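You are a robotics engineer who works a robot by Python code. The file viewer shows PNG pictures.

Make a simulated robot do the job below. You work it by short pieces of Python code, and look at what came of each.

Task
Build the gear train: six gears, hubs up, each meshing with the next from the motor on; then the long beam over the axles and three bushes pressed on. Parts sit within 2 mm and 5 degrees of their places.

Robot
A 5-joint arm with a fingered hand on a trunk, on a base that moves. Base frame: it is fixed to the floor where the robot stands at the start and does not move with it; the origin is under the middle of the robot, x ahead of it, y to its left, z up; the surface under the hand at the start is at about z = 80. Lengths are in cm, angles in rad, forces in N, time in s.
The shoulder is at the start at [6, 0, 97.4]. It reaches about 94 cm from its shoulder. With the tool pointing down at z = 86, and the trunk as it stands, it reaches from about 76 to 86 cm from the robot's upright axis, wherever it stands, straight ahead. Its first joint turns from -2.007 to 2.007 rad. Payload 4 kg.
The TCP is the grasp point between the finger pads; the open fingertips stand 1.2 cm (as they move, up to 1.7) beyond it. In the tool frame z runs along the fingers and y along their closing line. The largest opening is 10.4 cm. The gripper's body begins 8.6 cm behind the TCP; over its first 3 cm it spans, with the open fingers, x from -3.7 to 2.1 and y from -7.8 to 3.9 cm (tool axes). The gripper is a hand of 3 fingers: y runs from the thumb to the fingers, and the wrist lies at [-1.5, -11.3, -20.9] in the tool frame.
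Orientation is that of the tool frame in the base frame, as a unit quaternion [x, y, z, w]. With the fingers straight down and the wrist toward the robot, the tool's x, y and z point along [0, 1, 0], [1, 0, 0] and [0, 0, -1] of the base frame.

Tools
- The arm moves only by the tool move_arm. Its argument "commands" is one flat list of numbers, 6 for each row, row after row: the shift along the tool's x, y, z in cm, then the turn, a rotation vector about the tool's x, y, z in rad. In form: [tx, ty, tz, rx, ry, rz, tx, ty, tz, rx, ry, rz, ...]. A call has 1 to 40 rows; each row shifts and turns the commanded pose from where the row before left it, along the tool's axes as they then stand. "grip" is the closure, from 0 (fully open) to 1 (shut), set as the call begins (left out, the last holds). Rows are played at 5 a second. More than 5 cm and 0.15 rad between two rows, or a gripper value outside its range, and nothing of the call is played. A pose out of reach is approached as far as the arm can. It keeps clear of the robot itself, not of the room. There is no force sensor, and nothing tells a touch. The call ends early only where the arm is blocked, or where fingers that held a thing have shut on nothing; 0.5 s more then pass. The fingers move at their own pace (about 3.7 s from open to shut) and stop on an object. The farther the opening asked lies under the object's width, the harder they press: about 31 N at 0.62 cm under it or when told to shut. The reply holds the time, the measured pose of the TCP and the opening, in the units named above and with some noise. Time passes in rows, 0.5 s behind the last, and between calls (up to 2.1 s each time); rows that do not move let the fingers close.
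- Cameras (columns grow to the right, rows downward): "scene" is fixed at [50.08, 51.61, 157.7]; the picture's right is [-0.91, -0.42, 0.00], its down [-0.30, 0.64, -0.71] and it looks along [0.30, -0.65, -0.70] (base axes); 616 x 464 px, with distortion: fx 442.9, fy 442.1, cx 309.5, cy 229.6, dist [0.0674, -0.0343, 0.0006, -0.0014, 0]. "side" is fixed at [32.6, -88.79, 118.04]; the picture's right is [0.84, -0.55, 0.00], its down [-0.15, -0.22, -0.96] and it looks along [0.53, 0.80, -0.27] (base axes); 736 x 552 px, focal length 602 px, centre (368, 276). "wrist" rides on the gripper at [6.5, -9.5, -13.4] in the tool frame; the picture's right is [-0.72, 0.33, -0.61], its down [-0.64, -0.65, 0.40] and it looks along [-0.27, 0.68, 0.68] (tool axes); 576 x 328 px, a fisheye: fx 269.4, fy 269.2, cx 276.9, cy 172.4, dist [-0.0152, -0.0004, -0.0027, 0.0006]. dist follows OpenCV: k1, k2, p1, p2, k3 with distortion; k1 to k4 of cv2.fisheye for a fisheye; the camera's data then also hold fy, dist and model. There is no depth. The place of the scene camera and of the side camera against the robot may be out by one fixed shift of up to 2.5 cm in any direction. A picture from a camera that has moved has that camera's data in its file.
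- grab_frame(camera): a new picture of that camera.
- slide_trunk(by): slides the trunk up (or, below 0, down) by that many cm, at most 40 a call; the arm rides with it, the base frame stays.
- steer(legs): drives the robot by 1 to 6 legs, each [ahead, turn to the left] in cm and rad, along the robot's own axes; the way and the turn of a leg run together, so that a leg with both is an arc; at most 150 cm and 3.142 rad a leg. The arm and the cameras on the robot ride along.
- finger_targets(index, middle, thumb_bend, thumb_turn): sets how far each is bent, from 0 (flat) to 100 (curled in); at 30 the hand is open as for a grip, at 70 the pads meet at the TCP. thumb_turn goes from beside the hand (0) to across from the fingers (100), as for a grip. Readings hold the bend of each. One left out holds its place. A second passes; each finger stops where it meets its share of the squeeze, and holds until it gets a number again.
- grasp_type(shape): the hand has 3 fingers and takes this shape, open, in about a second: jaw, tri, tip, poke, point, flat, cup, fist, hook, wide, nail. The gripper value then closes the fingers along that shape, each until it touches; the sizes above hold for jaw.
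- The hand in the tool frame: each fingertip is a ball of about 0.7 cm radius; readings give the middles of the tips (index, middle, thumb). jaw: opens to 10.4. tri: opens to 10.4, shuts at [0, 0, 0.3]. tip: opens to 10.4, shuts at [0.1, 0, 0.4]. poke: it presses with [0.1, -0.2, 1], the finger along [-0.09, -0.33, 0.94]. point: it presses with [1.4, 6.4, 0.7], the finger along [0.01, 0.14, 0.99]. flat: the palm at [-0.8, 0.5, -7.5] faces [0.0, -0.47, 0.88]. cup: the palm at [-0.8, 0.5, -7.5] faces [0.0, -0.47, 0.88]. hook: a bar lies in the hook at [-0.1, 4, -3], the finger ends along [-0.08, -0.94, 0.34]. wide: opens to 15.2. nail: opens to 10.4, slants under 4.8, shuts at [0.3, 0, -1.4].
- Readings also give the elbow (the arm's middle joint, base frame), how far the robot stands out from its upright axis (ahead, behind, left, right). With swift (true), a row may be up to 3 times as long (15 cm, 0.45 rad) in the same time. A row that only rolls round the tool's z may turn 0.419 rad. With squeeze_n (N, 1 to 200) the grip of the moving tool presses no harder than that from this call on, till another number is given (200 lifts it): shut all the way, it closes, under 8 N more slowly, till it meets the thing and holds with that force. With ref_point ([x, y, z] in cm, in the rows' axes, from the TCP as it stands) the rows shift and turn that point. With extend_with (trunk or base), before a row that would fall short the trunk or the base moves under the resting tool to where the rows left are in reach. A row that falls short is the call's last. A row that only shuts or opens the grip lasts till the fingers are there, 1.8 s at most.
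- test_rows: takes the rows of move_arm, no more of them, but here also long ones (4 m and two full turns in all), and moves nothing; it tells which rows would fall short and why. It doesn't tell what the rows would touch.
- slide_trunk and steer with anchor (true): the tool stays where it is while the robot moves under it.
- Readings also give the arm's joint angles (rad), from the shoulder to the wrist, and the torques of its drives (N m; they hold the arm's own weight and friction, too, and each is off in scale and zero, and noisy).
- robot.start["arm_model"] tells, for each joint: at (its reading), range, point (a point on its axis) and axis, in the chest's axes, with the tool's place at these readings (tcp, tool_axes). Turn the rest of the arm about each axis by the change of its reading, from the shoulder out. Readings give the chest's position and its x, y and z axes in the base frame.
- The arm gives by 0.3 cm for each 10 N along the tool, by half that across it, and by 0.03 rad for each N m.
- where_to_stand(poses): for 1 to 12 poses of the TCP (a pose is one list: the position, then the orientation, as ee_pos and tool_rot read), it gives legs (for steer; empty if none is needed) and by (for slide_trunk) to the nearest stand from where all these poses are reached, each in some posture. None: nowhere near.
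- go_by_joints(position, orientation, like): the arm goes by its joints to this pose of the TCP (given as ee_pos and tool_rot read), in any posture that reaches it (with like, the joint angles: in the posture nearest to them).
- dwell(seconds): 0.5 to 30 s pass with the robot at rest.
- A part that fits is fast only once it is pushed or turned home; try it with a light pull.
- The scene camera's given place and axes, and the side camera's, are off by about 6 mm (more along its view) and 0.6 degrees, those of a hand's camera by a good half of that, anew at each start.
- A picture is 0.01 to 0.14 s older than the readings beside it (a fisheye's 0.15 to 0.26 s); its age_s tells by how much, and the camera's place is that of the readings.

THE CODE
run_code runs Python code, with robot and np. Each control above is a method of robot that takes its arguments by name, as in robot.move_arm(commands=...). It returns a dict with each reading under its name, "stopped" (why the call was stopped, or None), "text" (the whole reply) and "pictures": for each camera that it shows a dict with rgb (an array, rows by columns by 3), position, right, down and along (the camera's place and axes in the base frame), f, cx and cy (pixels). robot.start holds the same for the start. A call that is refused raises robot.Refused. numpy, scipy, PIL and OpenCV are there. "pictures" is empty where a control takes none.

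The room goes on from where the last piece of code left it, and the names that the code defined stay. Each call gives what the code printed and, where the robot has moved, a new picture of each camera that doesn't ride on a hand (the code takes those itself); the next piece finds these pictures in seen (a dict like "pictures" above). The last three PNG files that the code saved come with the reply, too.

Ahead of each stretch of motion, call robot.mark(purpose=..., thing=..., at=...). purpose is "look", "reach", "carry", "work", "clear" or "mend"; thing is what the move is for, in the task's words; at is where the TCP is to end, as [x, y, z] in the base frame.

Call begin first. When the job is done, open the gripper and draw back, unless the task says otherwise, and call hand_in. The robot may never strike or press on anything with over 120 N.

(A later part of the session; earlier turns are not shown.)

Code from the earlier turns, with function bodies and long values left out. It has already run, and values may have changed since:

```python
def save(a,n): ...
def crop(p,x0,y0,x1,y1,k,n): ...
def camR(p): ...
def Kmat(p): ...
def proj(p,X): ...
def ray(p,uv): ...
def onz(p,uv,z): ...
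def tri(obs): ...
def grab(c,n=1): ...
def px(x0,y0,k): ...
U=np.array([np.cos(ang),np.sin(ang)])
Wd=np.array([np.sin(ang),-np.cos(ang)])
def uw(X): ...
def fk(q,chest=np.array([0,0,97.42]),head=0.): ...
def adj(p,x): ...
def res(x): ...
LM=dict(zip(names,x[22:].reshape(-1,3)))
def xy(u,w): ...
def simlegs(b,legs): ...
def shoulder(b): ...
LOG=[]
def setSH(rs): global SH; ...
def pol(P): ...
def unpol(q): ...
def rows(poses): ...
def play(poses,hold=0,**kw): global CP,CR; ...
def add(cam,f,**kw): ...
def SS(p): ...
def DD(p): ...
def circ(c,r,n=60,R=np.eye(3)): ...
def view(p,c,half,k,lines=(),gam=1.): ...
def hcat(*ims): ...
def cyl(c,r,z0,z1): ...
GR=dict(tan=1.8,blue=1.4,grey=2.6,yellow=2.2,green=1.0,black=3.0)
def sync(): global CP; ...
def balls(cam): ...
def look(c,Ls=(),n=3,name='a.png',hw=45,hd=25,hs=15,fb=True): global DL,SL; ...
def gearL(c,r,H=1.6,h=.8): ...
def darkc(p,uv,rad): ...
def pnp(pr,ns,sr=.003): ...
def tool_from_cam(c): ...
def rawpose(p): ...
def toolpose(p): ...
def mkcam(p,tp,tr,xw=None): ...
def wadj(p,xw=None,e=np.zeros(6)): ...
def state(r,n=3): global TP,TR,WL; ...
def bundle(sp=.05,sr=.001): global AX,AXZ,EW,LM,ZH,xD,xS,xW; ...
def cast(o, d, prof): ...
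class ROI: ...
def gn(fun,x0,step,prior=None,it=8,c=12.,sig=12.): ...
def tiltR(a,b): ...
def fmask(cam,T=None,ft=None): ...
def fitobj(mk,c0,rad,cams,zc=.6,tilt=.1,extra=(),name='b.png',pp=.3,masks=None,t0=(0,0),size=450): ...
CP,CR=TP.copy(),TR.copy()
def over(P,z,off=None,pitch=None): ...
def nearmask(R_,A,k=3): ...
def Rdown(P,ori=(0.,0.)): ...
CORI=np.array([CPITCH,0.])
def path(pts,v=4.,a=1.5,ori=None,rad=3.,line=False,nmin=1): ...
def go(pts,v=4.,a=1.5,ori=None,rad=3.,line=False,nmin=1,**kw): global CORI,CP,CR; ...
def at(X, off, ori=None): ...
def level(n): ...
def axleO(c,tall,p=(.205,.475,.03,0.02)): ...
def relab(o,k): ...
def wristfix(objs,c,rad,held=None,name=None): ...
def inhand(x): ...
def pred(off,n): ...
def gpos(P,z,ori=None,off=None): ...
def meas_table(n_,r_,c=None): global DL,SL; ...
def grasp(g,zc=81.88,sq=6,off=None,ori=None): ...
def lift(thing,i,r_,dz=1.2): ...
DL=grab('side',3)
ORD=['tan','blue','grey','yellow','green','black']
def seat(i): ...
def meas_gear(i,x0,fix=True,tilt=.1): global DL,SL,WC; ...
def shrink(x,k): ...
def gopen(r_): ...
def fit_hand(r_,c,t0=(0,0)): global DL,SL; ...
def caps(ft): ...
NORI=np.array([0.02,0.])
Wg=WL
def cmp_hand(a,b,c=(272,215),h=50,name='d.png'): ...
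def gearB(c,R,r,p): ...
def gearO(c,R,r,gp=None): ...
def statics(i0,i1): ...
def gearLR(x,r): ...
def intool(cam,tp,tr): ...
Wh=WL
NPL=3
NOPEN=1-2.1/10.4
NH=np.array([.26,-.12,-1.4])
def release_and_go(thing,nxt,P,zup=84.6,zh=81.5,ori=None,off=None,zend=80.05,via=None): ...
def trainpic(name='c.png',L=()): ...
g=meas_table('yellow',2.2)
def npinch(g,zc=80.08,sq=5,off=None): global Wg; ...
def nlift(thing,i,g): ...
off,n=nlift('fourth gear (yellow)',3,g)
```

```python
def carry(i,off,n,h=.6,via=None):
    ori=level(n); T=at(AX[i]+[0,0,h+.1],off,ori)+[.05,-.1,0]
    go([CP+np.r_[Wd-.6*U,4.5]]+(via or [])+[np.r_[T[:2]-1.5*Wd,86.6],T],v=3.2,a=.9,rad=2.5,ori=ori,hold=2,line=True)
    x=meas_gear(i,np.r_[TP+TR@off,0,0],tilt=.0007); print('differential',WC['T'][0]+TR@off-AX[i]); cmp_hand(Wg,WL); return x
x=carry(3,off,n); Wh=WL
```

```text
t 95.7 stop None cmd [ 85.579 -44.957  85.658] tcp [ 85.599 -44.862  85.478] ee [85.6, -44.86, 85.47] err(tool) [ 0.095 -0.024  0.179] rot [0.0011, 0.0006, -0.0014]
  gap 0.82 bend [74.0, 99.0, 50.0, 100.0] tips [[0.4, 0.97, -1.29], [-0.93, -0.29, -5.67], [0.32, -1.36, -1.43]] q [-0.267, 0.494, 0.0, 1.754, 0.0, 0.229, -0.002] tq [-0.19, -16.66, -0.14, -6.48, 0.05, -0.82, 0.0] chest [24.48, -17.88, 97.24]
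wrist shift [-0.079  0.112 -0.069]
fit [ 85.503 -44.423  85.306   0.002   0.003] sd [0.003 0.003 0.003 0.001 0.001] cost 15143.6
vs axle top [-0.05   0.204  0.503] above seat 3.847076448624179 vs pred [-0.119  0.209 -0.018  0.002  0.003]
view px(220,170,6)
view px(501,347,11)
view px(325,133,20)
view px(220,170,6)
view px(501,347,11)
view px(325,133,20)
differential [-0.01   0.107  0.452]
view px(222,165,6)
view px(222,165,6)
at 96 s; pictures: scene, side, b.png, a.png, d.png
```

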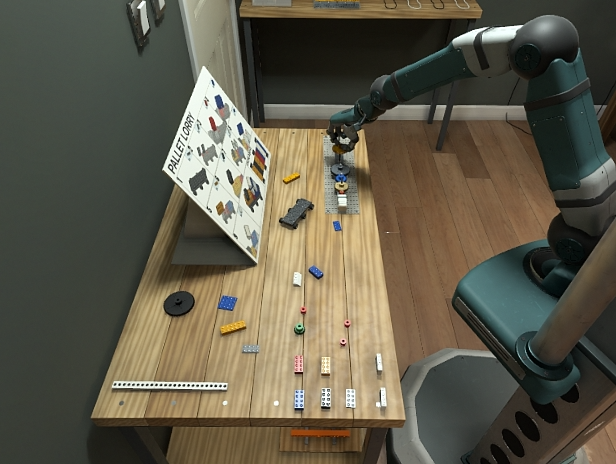

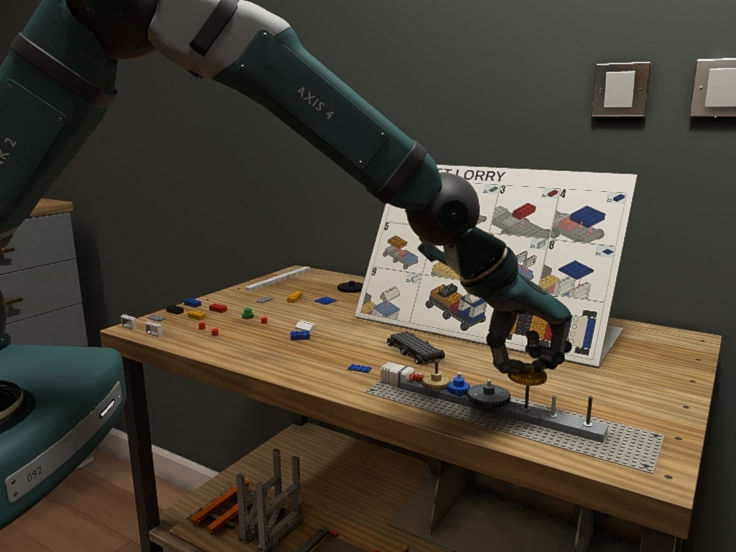

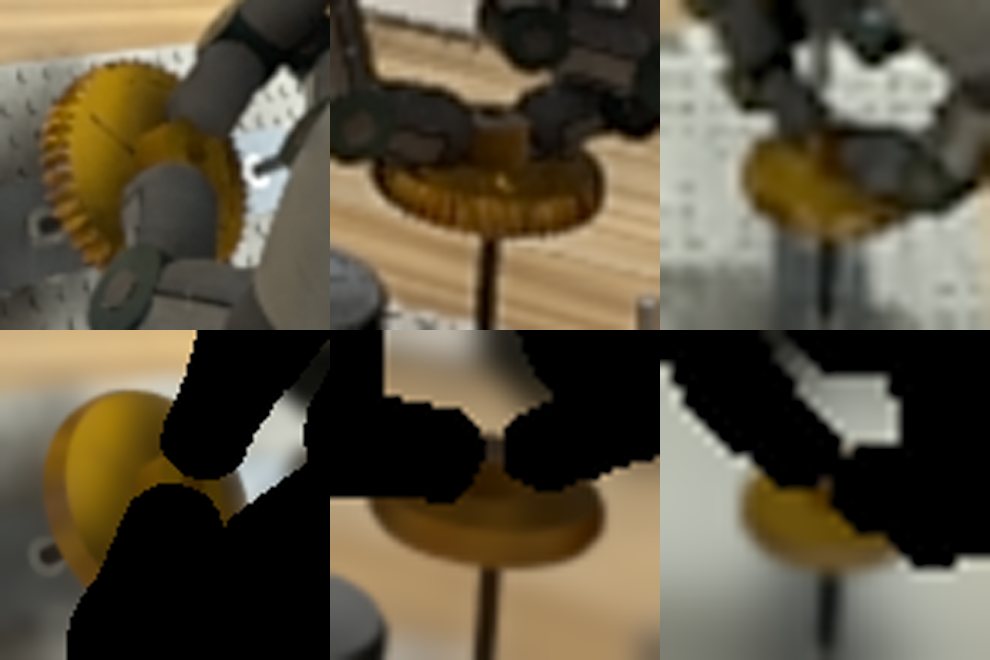

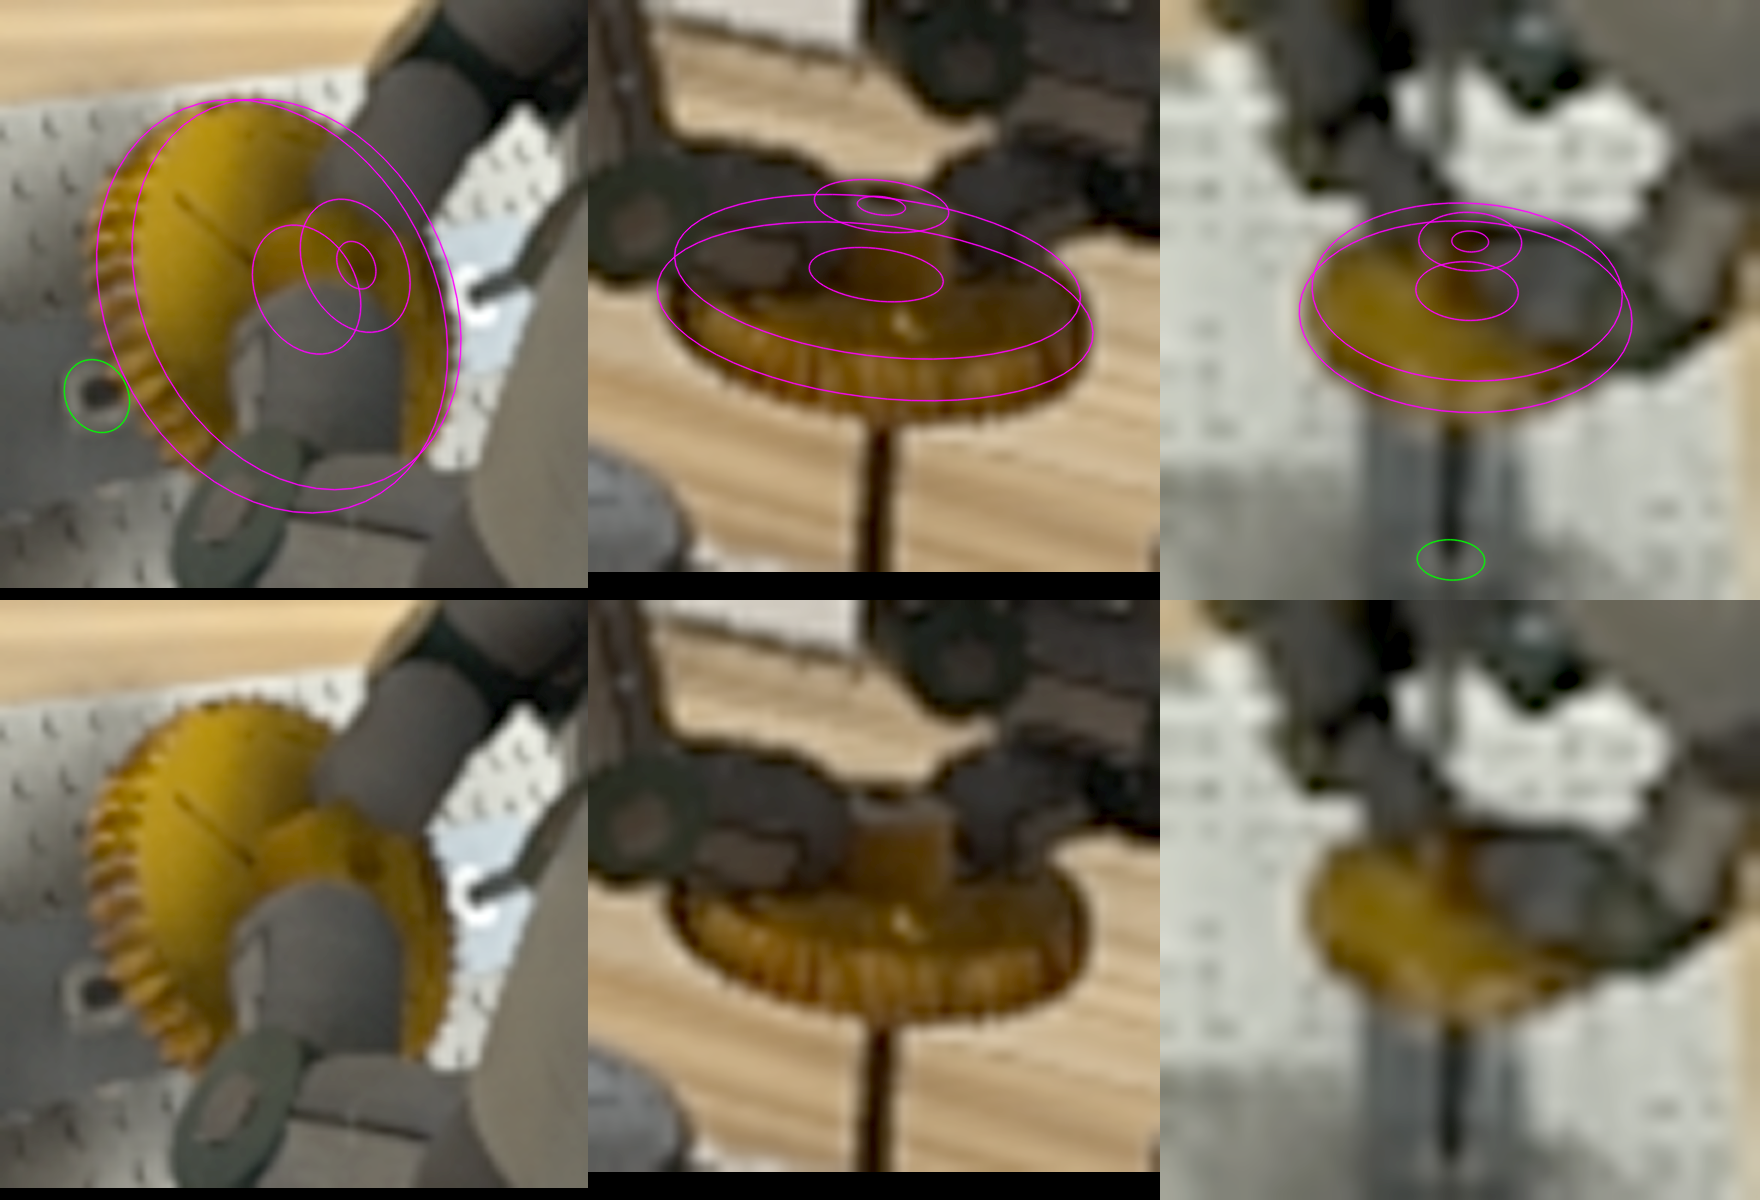

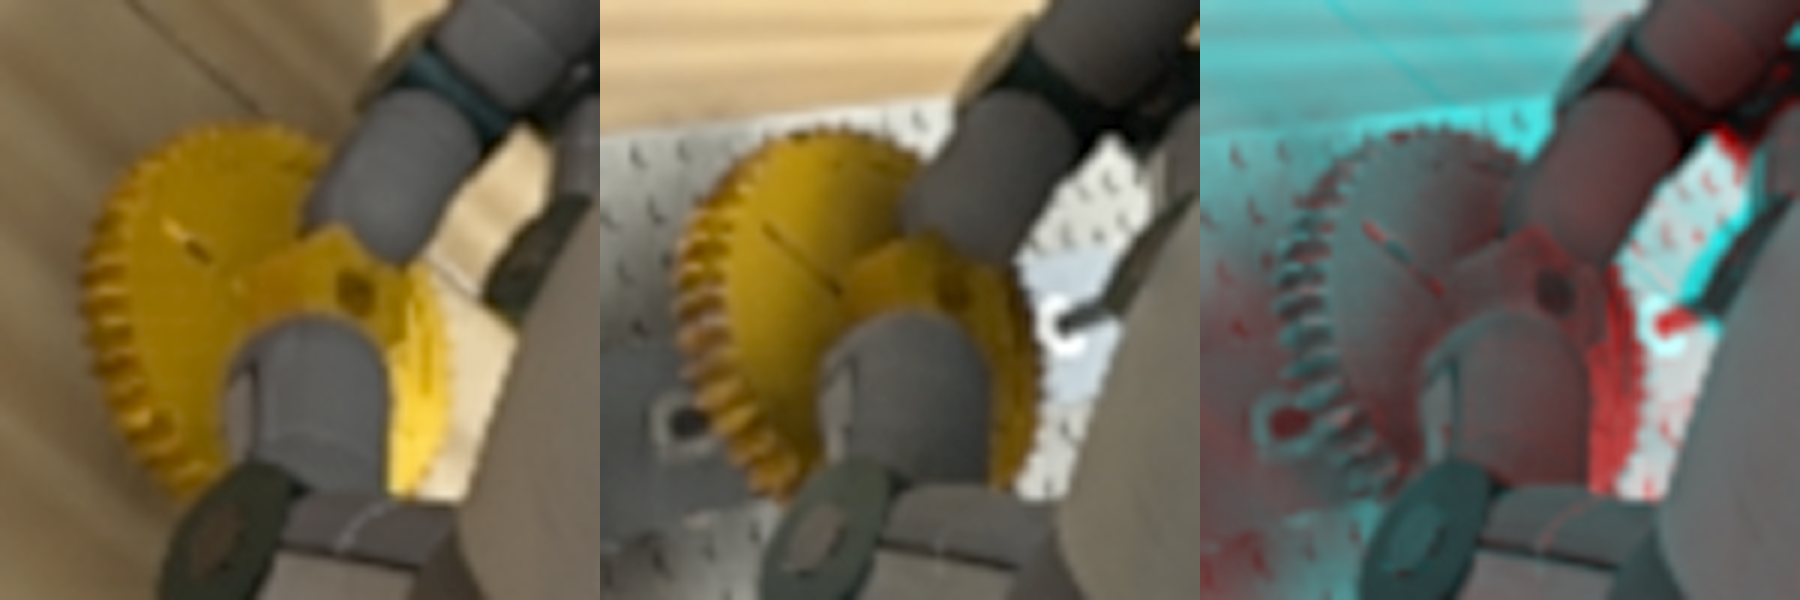

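```python
def start_on(i,dxy,dz):
    off,n=inhand(np.r_[AX[i]+np.r_[dxy,dz],0,0]); tq0=np.array(LOG[-1]['joint torques'])
    r=go([at(AX[i]+[0,0,.25],off),at(AX[i]+[0,0,-.45],off)],v=.2,a=.2,rad=.1,hold=1)
    d=np.array(r['joint torques'])-tq0; print('dtq',d); ok=abs(d[1])<1.6 and abs(d[3])<1.3 and abs(d[5])<.5
    return off,n,ok
off,n,ok=start_on(3,[-.035,.165],.49)
x=meas_gear(3,pred(off,n),tilt=.001); cmp_hand(Wh,WL)
```

```text
t 97.2 stop None cmd [ 85.613 -45.122  84.718] tcp [ 85.785 -45.022  84.658] ee [85.8, -45.01, 84.66] err(tool) [0.161 0.116 0.062] rot [-0.0, -0.0001, -0.002]
  gap 0.85 bend [75.0, 99.0, 50.0, 100.0] tips [[0.31, 1.02, -1.41], [-0.93, -0.29, -5.67], [0.32, -1.36, -1.43]] q [-0.265, 0.51, 0.0, 1.754, 0.0, 0.211, -0.003] tq [-0.06, -16.57, -0.27, -6.67, 0.03, -0.87, 0.01] chest [24.48, -17.88, 97.24]
dtq [ 0.13  0.09 -0.13 -0.19 -0.02 -0.05  0.01]
wrist shift [-0.152  0.031 -0.06 ]
fit [ 85.588 -44.588  84.472   0.004   0.006] sd [0.003 0.003 0.003 0.001 0.001] cost 13954.3
vs axle top [ 0.035  0.039 -0.33 ] above seat 3.013491086374202 vs pred [0.035 0.039 0.12  0.004 0.006]
view px(219,170,6)
view px(502,354,11)
view px(325,135,20)
view px(219,170,6)
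view px(502,354,11)
view px(325,135,20)
view px(222,165,6)
view px(222,165,6)
at 97 s; pictures: scene, side, b.png, a.png, d.png
```

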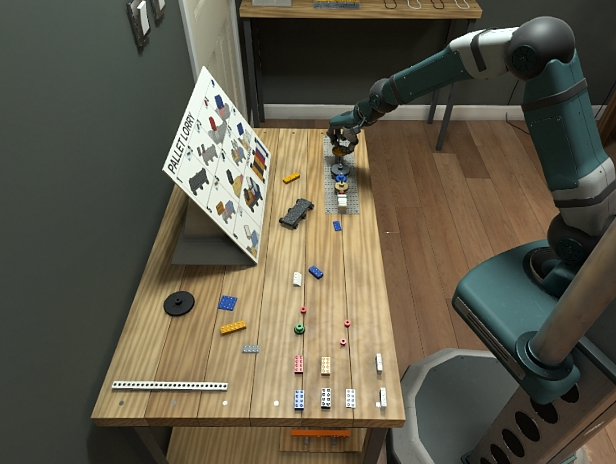

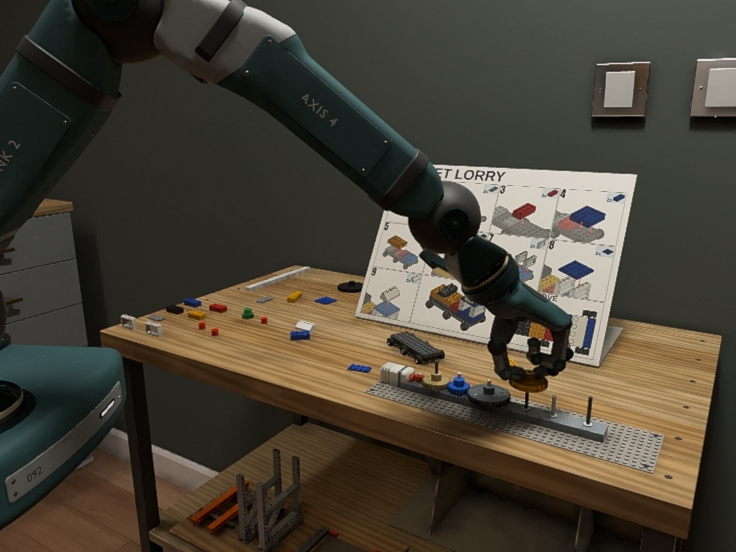

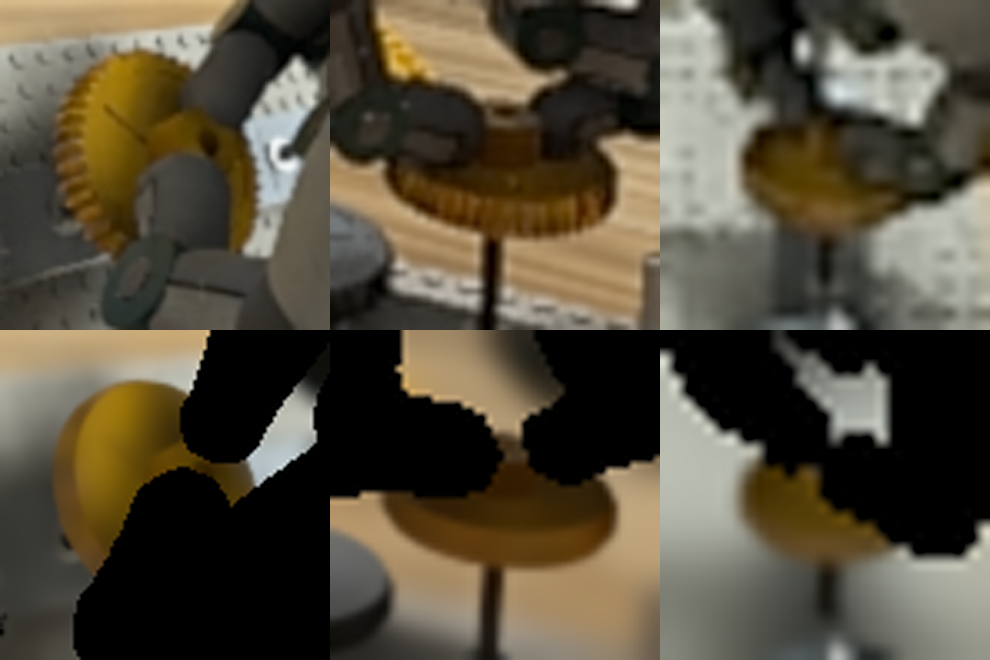

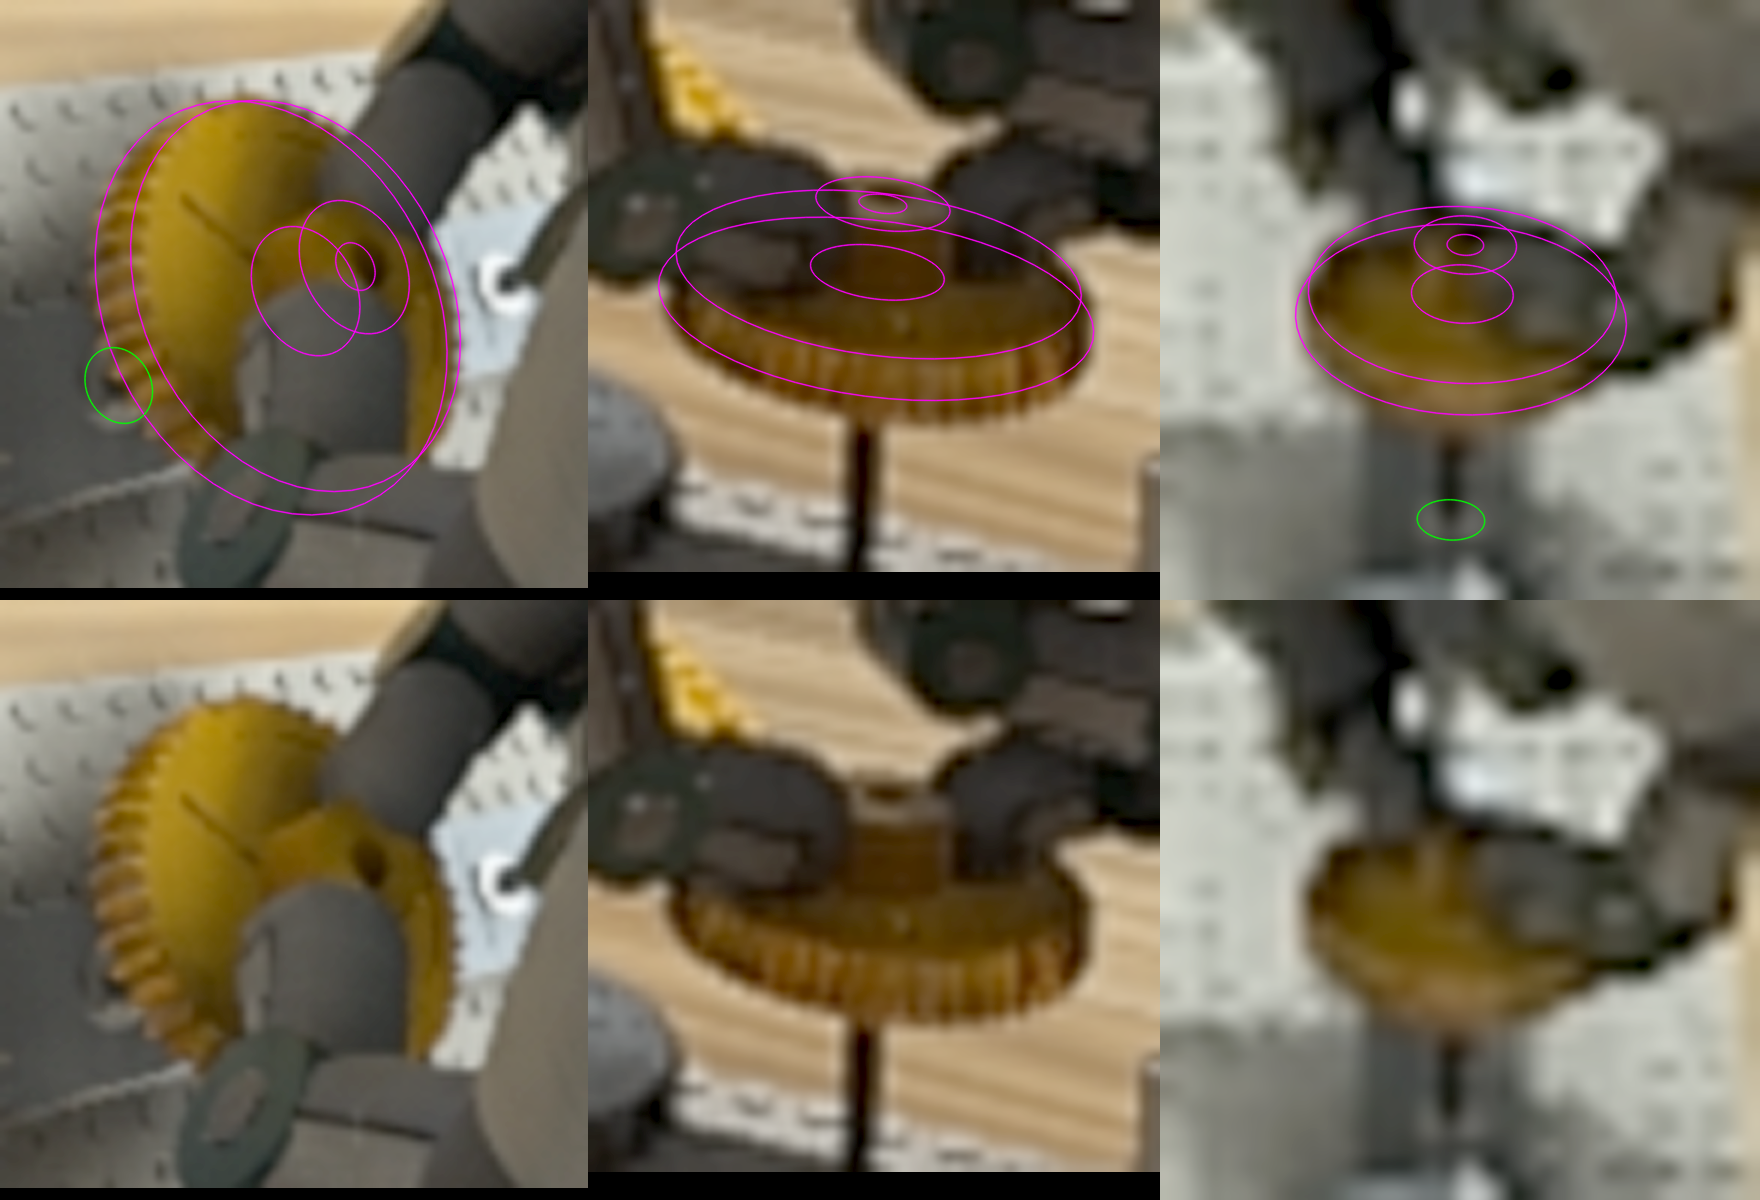

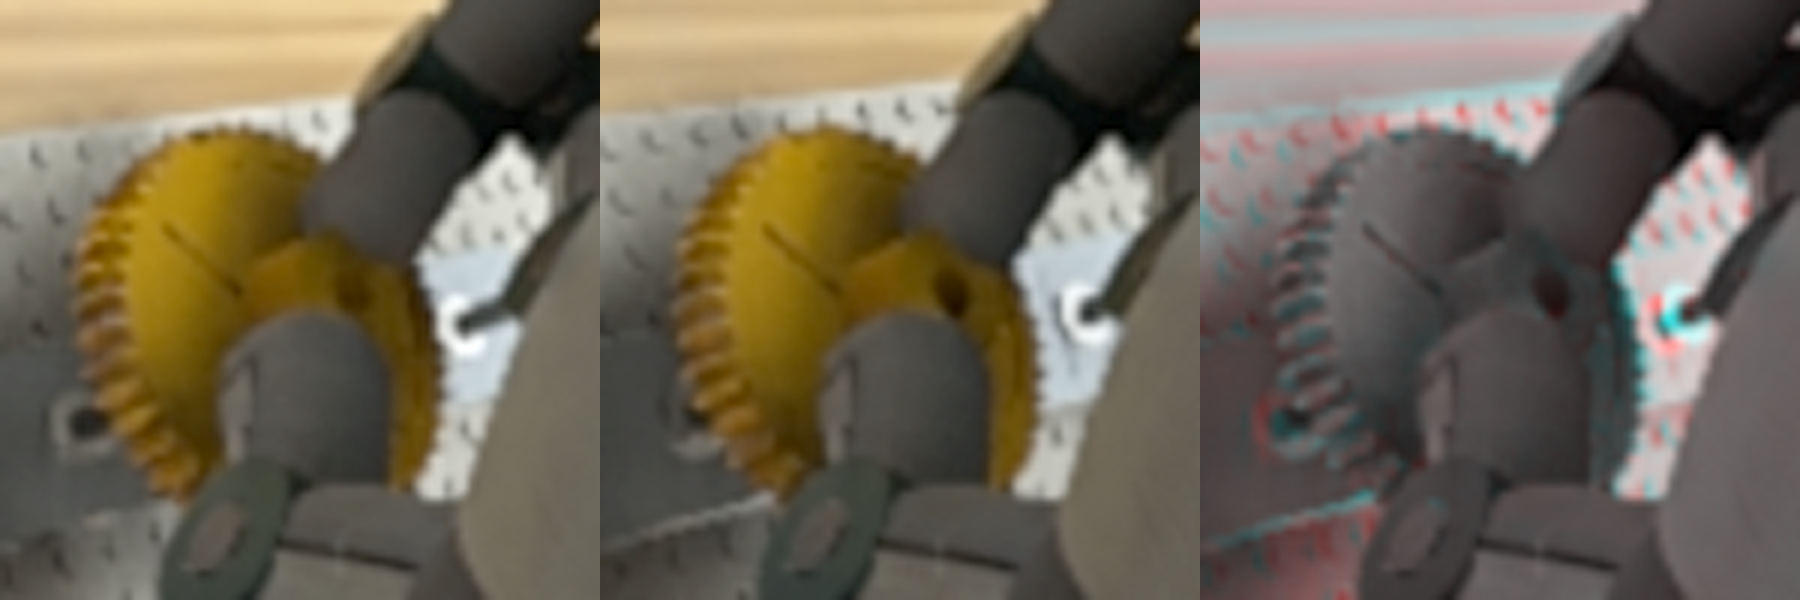

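```python
r=go([at(seat(3)+[-.02,0,-.1],off)],v=.4,a=.2,hold=1)
x=meas_gear(3,np.r_[seat(3),0,0],tilt=.001)
```

```text
t 99.5 stop None cmd [ 85.593 -45.122  81.724] tcp [ 85.648 -45.014  82.085] ee [85.63, -45.01, 82.09] err(tool) [ 0.121  0.013 -0.361] rot [-0.0024, -0.0005, -0.003]
  gap 0.99 bend [75.0, 99.0, 50.0, 100.0] tips [[0.31, 1.02, -1.41], [-0.93, -0.29, -5.67], [0.34, -1.43, -1.59]] q [-0.265, 0.555, 0.0, 1.77, 0.0, 0.148, -0.003] tq [-1.03, -11.42, -0.22, -3.76, 0.07, 0.0, 0.02] chest [24.4, -17.85, 97.25]
wrist shift [-0.068  0.066 -0.06 ]
fit [ 85.692 -44.695  81.329  -0.     -0.001] sd [0.007 0.007 0.009 0.001 0.001] cost 14458.7
vs axle top [ 0.139 -0.068 -3.473] above seat -0.12945847416501977 vs pred [ 0.139 -0.068 -0.129 -0.    -0.001]
view px(215,171,6)
view px(501,378,11)
view px(324,144,20)
view px(215,171,6)
view px(501,378,11)
view px(324,144,20)
at 100 s; pictures: scene, side, c.png, b.png, a.png
```

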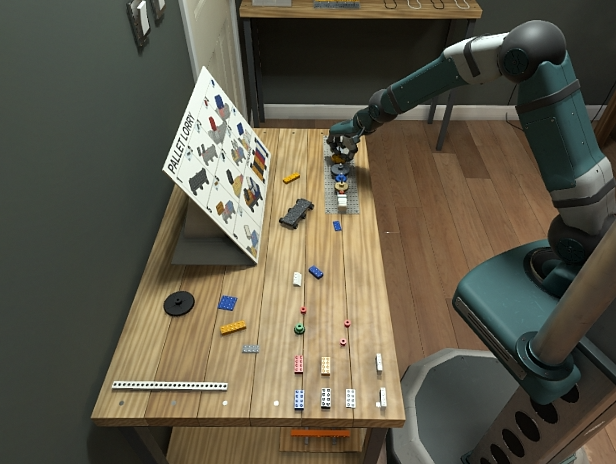

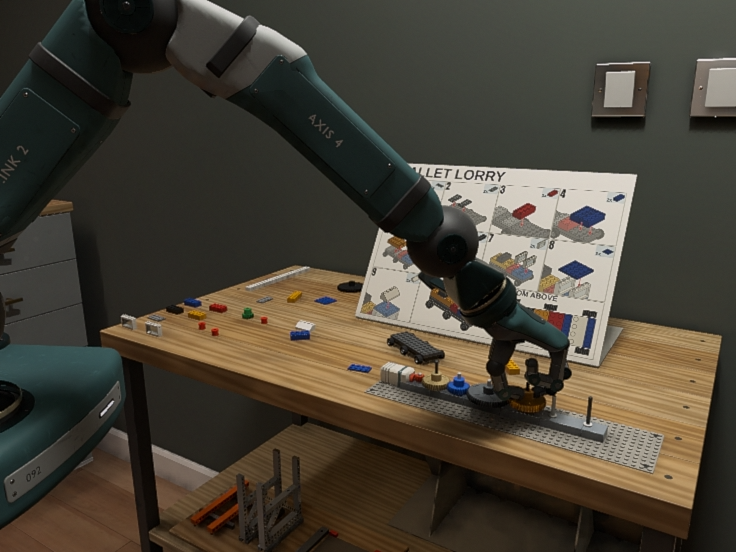

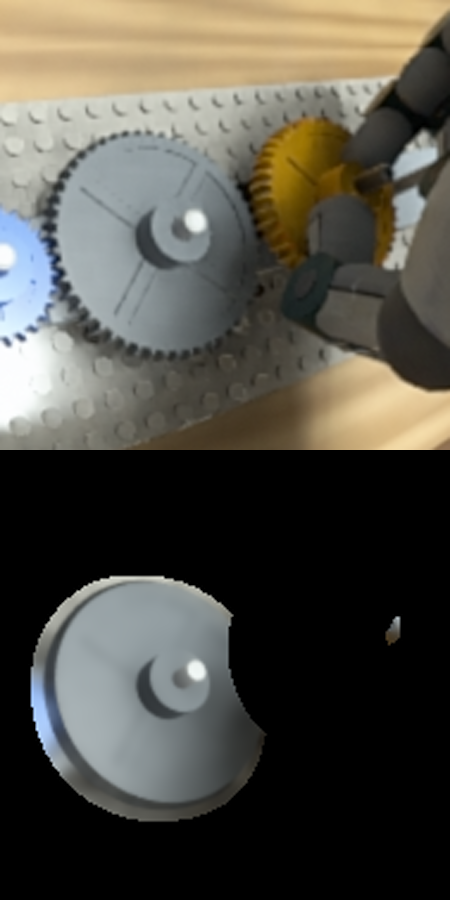

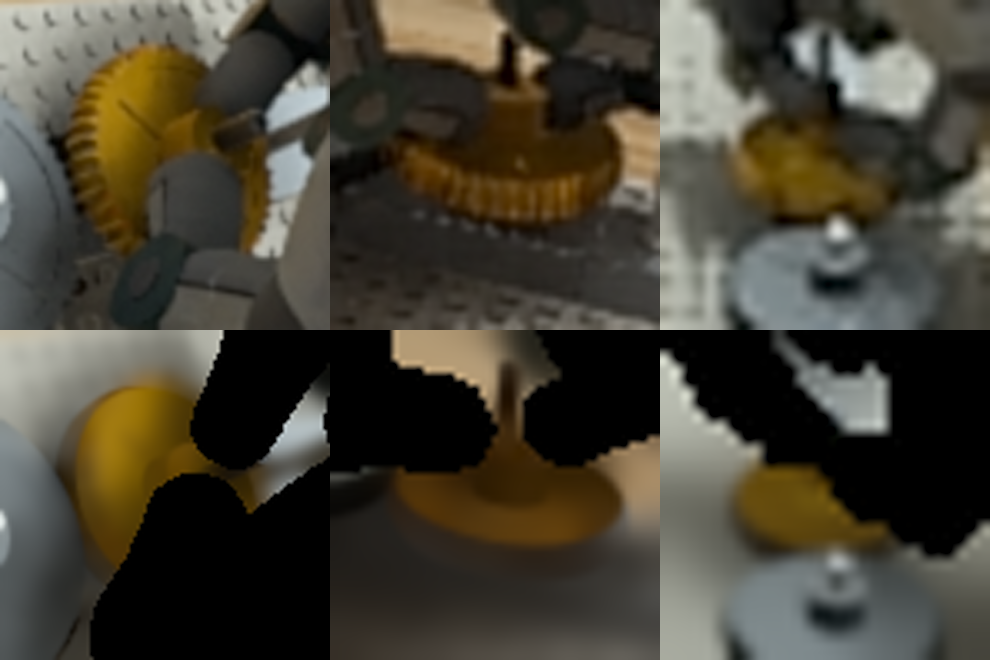

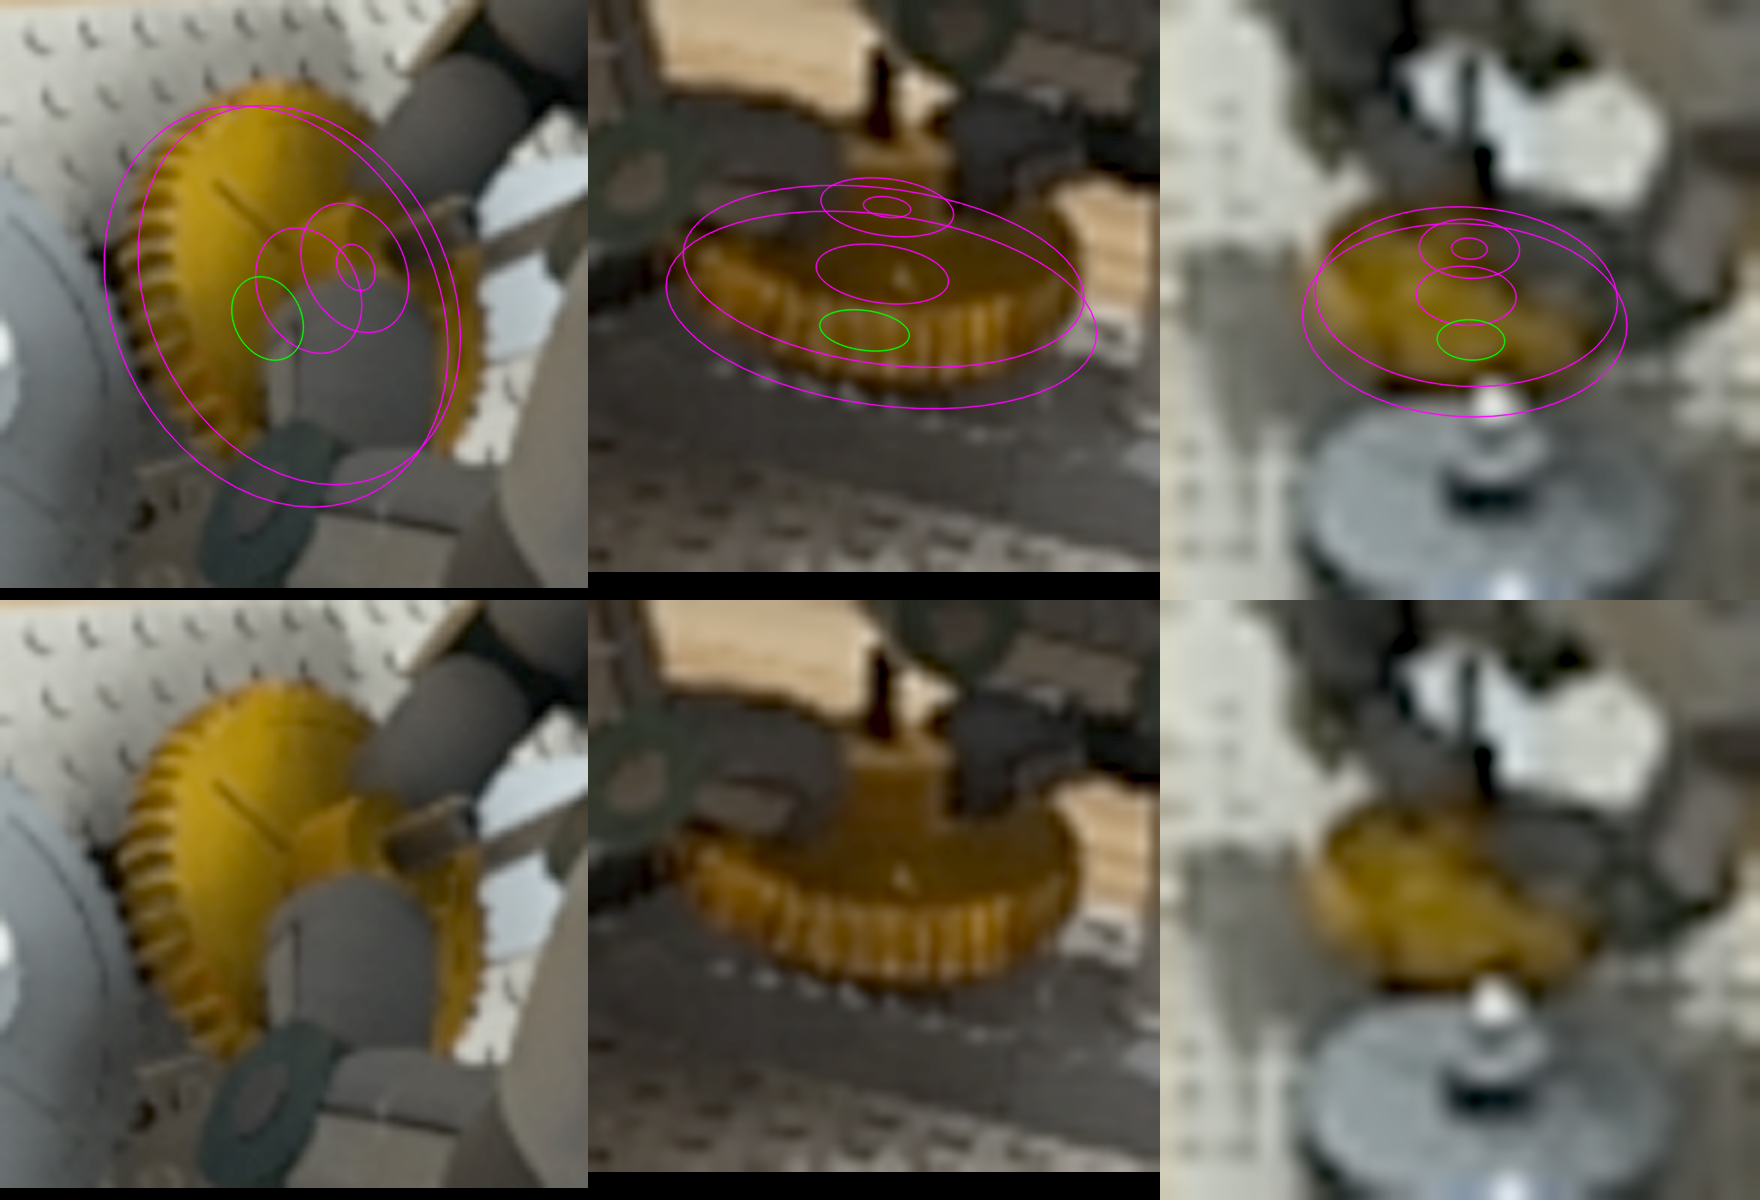

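```python
DL=grab('side',6); WW=grab('wrist',6)
save(hcat(view(DD(DL),AX[4]+[0,0,0],(40,35),12,[circ(AX[4],.2)],.5),view(WW,(235,218),(30,35),12,(),.6)),'a.png')
```

```text
view px(514,360,12)
view px(205,183,12)
at 100 s; pictures: a.png
```

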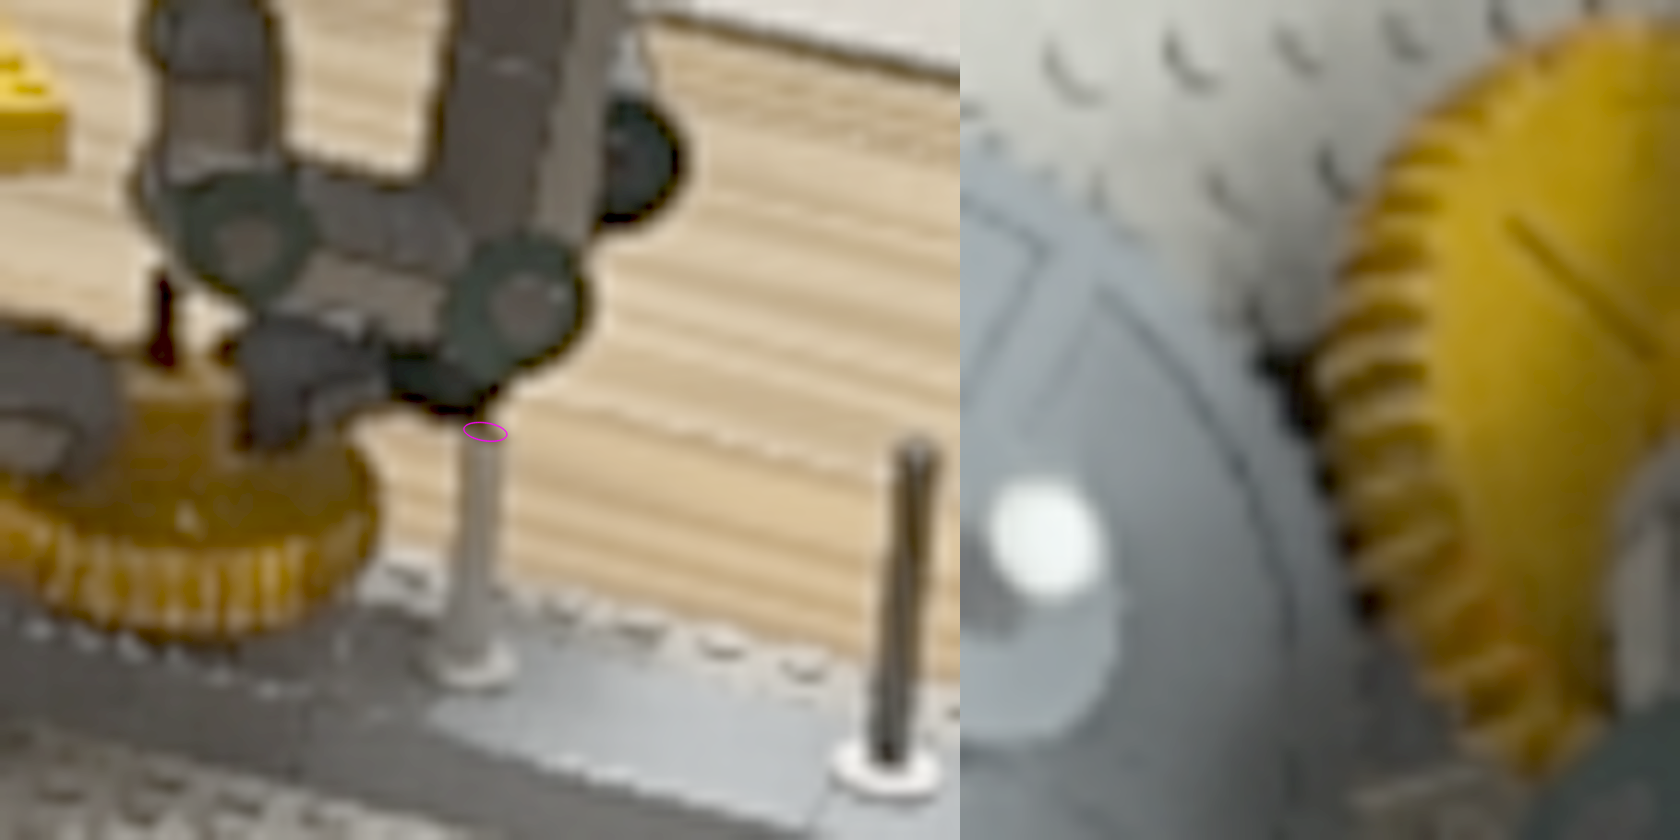

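```python
robot.mark(purpose='work',thing='fourth gear (yellow)',at=[CP[0],CP[1],81.65])
hp=np.array([.3,-.1,-1.2]); H0=CP+CR@hp; ori0=CORI.copy()
o1=ori0+[0,.07]
r=go([at(H0+[0,0,.15],hp,o1)],ori=o1,nmin=5,hold=1)
x=meas_gear(3,np.r_[seat(3)[:2],TP[2]-.17,0,0],tilt=.001)
```

```text
t 100.8 stop None cmd [ 85.597 -45.074  81.862] tcp [ 85.719 -44.98   82.057] ee [85.76, -44.98, 82.05] err(tool) [ 0.148  0.069 -0.188] rot [0.0014, -0.002, -0.0045]
  gap 0.99 bend [75.0, 99.0, 50.0, 100.0] tips [[0.31, 1.02, -1.41], [-0.93, -0.29, -5.67], [0.22, -1.31, -1.65]] q [-0.262, 0.553, 0.0, 1.772, 0.0, 0.152, 0.065] tq [-1.69, -12.5, -0.16, -4.09, 0.04, -0.13, 0.09] chest [24.42, -17.87, 97.24]
wrist shift [-0.012  0.076 -0.041]
fit [ 85.61  -44.565  82.023   0.003  -0.001] sd [0.004 0.004 0.006 0.001 0.001] cost 13520.9
vs axle top [ 0.057  0.062 -2.78 ] above seat 0.5641768032179186 vs pred [ 0.057  0.062  0.136  0.003 -0.001]
view px(220,170,6)
view px(500,372,11)
view px(324,142,20)
view px(220,170,6)
view px(500,372,11)
view px(324,142,20)
at 101 s; pictures: scene, side, c.png, b.png, a.png
```

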